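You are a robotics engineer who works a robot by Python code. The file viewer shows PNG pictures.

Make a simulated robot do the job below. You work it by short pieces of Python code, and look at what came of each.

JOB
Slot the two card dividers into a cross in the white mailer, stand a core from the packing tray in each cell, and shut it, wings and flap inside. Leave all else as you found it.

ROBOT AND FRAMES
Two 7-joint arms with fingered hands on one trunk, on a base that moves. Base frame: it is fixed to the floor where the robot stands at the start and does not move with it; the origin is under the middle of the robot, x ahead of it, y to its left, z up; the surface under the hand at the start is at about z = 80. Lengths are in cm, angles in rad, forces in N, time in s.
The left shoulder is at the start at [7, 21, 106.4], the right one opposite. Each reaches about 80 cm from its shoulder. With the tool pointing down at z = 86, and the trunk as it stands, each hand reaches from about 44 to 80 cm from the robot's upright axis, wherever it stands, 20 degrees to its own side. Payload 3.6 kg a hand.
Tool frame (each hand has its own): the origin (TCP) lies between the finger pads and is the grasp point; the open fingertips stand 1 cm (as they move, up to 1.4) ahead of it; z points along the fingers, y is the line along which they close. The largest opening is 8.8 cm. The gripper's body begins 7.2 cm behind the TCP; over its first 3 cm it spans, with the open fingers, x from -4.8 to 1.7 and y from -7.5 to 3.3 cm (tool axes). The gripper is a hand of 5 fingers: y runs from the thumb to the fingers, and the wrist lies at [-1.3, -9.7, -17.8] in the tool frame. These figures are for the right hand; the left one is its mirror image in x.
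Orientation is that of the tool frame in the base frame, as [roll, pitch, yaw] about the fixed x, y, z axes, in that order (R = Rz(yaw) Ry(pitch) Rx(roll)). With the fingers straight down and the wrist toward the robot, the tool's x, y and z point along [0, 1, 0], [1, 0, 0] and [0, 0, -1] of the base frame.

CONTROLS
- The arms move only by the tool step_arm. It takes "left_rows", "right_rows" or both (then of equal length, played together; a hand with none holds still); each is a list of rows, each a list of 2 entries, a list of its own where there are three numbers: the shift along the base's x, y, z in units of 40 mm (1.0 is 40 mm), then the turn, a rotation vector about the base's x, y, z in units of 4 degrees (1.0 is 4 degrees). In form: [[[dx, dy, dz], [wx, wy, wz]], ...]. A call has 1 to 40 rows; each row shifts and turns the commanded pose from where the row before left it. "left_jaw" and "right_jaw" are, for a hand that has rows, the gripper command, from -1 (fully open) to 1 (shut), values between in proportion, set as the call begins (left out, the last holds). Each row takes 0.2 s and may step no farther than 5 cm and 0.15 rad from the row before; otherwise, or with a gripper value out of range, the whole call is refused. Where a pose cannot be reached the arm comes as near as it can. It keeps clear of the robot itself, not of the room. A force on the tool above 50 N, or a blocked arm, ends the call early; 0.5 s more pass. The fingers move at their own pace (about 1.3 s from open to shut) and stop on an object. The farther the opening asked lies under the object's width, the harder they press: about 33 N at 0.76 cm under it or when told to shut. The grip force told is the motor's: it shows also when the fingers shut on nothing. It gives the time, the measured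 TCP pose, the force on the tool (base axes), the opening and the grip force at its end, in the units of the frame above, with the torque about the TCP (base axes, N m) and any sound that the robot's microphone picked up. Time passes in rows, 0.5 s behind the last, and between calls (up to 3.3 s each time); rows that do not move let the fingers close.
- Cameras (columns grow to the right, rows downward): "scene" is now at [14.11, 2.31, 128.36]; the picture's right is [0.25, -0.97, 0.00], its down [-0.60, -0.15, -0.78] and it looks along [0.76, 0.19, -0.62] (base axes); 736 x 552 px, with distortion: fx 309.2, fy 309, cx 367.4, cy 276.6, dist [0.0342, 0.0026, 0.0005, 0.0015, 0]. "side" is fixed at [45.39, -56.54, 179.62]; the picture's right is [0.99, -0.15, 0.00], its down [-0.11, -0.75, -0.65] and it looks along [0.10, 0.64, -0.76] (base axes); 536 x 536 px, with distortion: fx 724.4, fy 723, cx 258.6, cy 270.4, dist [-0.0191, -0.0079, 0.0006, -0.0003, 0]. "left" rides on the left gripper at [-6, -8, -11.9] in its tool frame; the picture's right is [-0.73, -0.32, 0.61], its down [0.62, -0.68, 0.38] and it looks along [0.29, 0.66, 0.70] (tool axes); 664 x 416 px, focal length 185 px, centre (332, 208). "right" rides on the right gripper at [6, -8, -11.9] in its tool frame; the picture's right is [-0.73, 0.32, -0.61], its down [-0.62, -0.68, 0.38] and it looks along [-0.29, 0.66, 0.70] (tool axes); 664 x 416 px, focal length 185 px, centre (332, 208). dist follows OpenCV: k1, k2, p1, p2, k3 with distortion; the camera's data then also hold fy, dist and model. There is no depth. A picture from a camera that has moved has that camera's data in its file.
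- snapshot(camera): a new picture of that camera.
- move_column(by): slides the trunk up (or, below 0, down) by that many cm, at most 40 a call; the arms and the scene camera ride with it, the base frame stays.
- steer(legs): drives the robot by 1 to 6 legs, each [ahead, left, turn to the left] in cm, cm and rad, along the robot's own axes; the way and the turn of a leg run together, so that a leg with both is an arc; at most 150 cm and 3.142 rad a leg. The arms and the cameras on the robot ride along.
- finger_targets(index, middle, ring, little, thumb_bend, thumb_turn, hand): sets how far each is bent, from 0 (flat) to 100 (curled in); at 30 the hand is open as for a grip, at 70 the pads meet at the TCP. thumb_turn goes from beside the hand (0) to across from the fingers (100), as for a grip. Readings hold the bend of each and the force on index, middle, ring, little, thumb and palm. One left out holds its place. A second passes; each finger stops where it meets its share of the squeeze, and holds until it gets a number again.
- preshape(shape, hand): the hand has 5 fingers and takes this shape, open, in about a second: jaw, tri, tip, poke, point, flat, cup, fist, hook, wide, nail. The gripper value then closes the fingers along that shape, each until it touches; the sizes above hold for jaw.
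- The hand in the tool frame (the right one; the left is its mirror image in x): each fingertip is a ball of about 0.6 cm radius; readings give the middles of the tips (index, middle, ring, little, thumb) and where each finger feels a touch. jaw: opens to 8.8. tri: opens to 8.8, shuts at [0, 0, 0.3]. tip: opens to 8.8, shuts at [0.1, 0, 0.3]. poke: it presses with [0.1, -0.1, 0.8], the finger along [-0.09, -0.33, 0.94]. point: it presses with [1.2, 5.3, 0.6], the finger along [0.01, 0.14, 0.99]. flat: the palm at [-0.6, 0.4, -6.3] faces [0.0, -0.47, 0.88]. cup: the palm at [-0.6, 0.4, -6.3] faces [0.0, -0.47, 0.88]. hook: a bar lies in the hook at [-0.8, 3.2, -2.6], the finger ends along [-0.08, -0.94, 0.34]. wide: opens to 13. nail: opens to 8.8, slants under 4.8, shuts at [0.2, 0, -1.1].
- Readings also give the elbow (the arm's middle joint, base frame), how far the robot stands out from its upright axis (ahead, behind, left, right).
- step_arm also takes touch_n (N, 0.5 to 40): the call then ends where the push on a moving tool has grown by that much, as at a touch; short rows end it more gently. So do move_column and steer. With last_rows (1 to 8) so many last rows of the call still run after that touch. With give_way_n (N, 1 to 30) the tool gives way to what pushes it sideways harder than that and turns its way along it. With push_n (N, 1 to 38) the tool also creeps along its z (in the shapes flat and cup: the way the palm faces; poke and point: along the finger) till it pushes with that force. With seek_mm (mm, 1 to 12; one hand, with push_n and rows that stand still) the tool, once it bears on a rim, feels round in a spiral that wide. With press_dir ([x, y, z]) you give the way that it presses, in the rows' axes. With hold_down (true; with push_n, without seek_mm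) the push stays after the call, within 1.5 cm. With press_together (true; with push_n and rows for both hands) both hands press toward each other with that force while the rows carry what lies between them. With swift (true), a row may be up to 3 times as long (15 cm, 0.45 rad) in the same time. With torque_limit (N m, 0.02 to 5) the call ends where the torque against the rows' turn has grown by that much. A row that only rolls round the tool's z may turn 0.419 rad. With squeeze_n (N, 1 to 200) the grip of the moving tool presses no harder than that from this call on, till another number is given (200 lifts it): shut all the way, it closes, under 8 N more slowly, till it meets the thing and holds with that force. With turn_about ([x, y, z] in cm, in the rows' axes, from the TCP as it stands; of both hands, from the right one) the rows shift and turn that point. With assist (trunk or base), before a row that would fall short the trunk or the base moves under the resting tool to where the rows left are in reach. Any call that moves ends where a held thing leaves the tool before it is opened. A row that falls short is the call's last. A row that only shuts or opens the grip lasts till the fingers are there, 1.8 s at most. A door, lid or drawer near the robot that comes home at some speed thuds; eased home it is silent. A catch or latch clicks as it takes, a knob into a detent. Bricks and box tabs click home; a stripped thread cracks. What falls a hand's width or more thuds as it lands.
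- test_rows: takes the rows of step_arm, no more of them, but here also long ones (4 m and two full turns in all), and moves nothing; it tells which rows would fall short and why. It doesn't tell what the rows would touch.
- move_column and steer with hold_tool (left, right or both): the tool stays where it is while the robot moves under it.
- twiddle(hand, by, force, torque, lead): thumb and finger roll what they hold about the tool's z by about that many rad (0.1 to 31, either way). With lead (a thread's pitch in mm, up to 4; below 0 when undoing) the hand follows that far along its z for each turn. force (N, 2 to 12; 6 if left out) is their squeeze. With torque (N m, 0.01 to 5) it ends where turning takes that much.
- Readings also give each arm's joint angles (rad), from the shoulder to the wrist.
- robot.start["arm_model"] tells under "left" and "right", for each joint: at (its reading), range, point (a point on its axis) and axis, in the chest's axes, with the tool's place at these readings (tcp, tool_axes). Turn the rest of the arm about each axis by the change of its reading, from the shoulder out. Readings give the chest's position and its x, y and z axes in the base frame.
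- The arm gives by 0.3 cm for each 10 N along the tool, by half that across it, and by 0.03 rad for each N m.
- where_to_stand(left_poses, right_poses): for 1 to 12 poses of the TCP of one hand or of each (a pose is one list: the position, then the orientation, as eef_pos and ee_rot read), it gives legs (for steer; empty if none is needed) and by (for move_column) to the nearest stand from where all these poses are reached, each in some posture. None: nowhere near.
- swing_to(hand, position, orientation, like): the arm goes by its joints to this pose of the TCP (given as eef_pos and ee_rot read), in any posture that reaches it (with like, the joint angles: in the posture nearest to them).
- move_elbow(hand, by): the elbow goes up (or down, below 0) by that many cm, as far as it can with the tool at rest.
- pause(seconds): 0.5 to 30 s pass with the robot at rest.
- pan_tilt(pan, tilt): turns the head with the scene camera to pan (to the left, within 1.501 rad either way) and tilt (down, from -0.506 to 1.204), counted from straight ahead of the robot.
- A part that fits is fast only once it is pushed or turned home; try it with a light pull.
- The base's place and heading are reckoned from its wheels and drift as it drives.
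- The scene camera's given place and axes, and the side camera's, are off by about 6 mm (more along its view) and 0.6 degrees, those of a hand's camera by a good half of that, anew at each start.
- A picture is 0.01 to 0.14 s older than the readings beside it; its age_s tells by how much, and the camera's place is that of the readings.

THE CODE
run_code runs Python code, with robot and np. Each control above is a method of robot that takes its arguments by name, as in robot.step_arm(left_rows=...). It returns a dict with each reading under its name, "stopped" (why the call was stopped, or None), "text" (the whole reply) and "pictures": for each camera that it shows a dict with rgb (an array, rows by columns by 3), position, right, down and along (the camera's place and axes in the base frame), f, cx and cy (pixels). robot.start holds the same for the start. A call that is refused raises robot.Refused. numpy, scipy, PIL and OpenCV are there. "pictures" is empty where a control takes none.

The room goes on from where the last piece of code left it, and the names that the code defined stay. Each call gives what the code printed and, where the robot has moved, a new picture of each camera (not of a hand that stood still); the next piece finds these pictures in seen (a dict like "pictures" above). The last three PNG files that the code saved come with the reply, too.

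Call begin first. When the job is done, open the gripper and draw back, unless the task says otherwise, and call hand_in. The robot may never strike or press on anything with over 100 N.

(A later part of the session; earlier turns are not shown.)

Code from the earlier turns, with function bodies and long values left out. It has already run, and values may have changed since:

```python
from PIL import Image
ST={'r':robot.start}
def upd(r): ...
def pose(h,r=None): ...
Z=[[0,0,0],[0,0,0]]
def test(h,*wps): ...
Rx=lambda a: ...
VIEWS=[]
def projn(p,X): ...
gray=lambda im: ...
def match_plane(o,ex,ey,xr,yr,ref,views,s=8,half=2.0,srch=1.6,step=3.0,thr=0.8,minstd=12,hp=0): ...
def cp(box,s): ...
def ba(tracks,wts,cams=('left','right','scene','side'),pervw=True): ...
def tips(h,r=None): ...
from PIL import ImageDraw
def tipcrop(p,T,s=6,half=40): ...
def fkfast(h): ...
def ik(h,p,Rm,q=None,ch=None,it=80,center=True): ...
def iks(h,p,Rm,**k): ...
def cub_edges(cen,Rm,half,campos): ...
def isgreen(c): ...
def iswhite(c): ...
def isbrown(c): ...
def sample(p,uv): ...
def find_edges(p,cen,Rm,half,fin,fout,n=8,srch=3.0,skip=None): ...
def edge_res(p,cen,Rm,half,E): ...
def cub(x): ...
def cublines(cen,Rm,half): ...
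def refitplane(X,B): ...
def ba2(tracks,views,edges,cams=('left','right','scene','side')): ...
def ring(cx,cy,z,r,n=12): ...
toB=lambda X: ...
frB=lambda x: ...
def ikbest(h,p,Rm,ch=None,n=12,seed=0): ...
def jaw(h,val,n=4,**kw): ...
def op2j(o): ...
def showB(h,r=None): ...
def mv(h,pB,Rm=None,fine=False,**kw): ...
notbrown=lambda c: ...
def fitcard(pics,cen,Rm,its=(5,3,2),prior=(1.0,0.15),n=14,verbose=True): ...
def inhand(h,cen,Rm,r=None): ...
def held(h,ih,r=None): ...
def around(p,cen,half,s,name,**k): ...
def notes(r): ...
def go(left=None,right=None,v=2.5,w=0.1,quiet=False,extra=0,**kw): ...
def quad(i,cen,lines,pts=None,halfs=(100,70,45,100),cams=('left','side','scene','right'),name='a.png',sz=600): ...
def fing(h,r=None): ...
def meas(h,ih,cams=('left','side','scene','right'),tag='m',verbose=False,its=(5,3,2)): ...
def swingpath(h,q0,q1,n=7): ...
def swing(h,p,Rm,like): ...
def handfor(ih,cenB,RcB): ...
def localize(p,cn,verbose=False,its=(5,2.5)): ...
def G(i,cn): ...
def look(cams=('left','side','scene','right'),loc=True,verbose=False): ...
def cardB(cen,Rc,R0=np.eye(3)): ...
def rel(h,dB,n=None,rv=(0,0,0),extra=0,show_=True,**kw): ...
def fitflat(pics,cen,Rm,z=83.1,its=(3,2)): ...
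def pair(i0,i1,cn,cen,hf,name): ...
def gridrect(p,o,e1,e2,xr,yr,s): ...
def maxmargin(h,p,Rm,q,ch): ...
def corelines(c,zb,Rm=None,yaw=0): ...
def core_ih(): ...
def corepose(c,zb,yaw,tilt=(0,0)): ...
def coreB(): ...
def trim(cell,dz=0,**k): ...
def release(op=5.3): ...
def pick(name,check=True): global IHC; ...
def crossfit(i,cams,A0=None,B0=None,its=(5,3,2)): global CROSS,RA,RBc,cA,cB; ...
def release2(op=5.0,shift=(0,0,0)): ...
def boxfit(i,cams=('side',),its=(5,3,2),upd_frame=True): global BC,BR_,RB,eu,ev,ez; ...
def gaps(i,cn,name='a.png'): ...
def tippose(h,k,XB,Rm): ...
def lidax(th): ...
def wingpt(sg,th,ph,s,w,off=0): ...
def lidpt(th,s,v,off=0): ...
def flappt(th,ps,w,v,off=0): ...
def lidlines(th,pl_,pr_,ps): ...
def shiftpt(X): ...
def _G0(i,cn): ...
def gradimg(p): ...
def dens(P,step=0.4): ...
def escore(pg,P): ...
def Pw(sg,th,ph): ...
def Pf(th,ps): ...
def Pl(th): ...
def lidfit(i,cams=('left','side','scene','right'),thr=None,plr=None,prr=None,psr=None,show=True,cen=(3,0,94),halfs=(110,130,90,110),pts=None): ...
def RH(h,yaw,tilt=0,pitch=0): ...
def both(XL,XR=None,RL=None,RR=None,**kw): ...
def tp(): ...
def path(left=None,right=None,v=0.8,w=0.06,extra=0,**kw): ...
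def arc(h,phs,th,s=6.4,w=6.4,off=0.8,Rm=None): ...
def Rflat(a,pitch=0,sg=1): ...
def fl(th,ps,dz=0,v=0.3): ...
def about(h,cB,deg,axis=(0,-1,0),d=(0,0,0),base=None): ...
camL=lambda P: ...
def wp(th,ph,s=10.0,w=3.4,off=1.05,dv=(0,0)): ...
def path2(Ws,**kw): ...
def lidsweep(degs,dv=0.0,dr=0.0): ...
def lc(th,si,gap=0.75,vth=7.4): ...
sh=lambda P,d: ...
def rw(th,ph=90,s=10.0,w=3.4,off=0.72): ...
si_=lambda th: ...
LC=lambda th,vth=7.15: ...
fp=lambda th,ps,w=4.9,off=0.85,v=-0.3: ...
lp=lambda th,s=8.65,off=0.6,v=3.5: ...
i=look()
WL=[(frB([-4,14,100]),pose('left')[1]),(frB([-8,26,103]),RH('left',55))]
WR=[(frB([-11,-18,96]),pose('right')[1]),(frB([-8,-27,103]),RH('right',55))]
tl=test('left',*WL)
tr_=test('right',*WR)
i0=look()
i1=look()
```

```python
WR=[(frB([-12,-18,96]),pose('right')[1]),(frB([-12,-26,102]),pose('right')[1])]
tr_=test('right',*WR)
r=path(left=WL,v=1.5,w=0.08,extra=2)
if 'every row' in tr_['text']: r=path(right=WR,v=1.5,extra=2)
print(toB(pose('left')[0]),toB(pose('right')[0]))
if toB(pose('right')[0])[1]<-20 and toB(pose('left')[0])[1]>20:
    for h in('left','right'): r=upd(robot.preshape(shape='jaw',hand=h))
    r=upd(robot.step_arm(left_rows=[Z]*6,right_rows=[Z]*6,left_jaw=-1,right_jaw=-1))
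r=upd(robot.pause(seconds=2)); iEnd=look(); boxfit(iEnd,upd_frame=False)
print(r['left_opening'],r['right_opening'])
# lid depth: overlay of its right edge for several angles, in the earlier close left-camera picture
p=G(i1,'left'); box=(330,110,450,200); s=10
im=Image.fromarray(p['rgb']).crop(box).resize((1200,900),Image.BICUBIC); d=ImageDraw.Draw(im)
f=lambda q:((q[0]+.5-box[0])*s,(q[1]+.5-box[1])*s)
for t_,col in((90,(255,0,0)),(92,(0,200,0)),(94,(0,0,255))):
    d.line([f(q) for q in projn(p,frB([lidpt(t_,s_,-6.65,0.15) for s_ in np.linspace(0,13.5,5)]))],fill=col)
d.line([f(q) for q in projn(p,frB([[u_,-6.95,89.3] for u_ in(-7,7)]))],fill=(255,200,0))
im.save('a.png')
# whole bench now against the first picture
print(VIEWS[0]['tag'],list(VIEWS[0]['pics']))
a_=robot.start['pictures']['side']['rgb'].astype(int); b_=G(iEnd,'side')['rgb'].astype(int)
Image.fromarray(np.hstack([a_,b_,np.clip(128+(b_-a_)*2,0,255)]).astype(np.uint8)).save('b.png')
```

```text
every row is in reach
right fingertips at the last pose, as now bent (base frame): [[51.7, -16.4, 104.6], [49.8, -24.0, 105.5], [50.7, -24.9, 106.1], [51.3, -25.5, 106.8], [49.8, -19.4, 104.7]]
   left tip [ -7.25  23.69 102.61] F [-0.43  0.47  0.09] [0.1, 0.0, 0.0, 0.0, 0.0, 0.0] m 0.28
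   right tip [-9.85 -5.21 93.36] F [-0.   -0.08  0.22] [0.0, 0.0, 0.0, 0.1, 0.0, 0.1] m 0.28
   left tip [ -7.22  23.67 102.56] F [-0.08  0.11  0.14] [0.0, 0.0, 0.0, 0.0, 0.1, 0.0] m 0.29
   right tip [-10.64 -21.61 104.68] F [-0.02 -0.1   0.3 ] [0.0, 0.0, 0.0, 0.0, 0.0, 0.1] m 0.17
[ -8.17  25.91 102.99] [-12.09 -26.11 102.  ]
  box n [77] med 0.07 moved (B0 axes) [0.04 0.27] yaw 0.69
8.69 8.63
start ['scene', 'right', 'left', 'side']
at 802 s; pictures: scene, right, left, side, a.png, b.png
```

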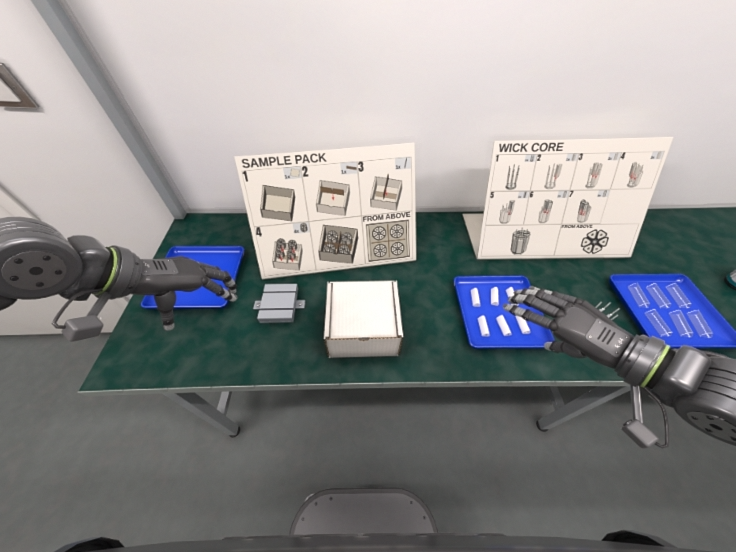

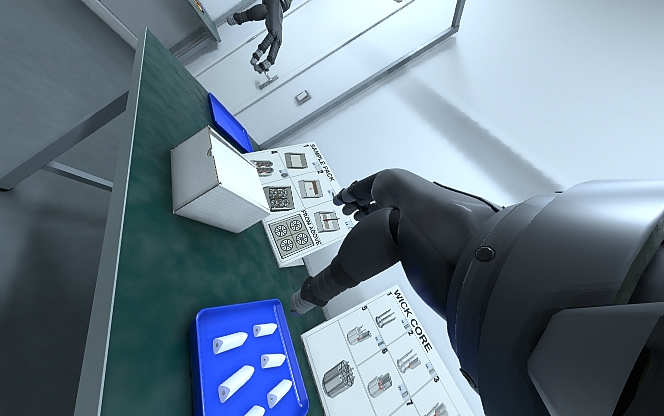

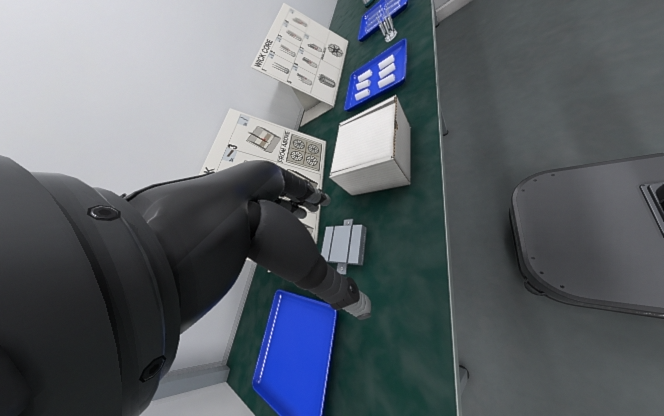

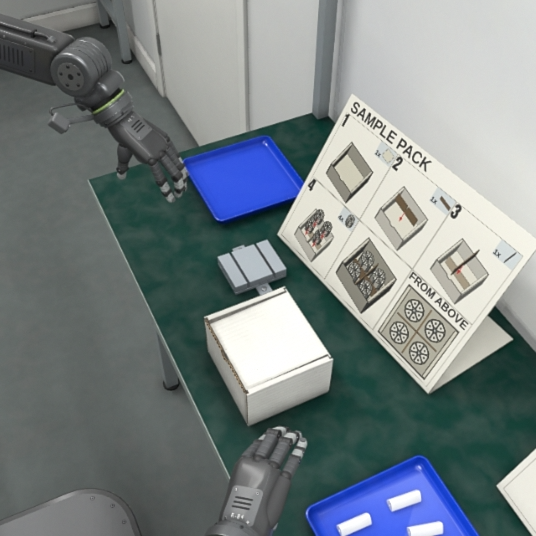

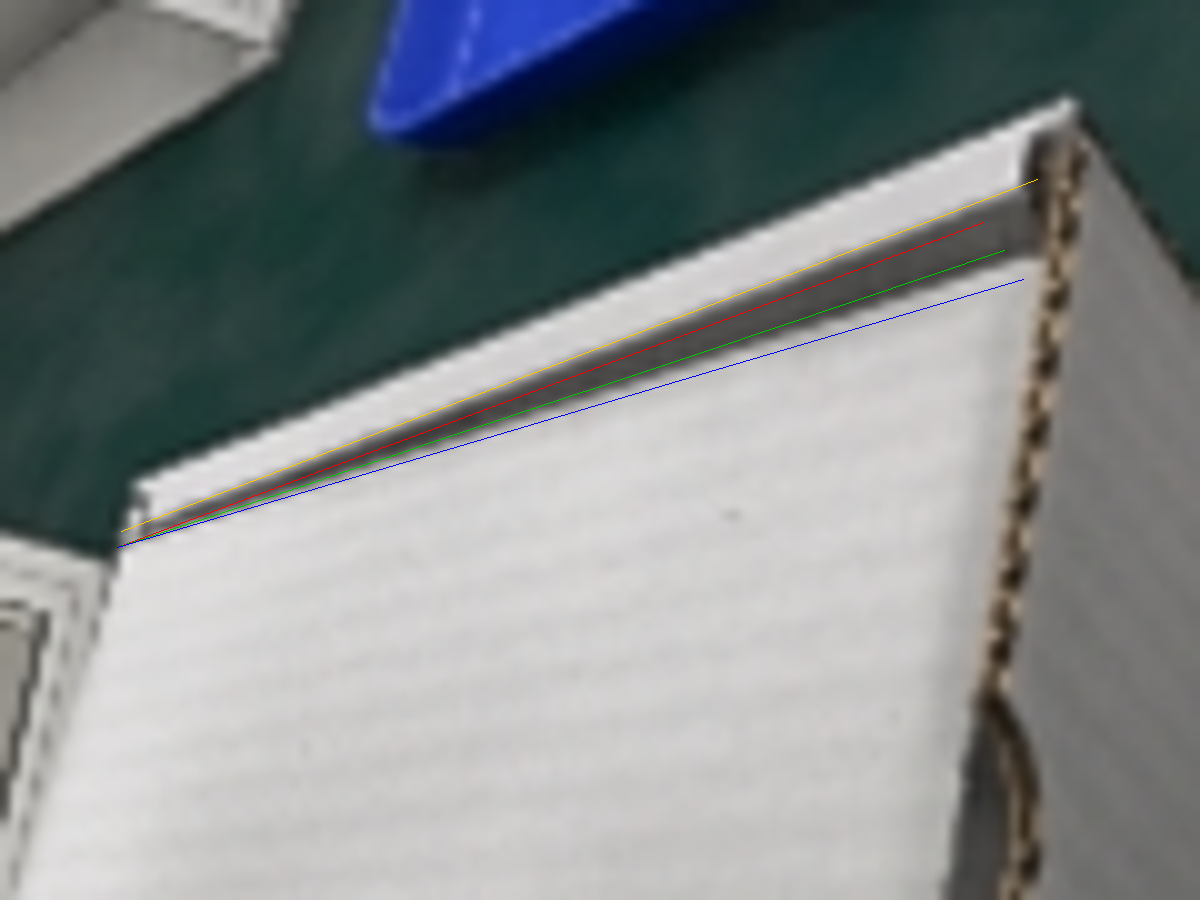

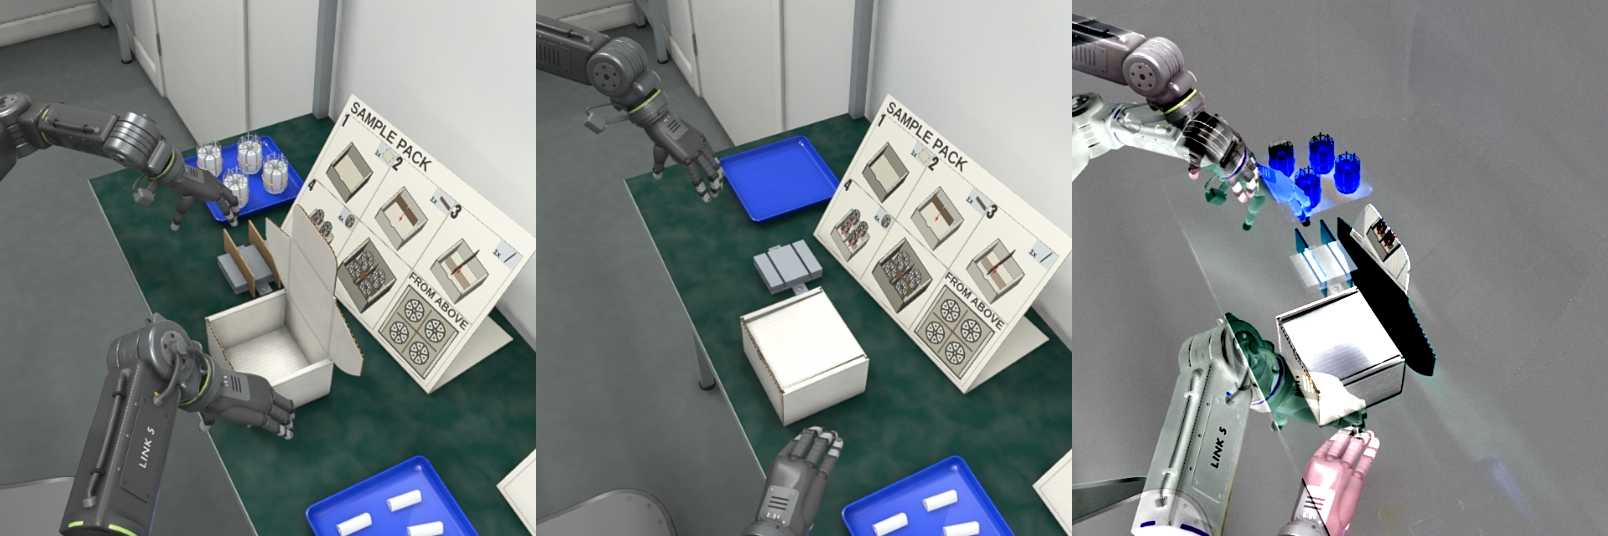

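Request:
hand_in()

```text
Handed in.
```

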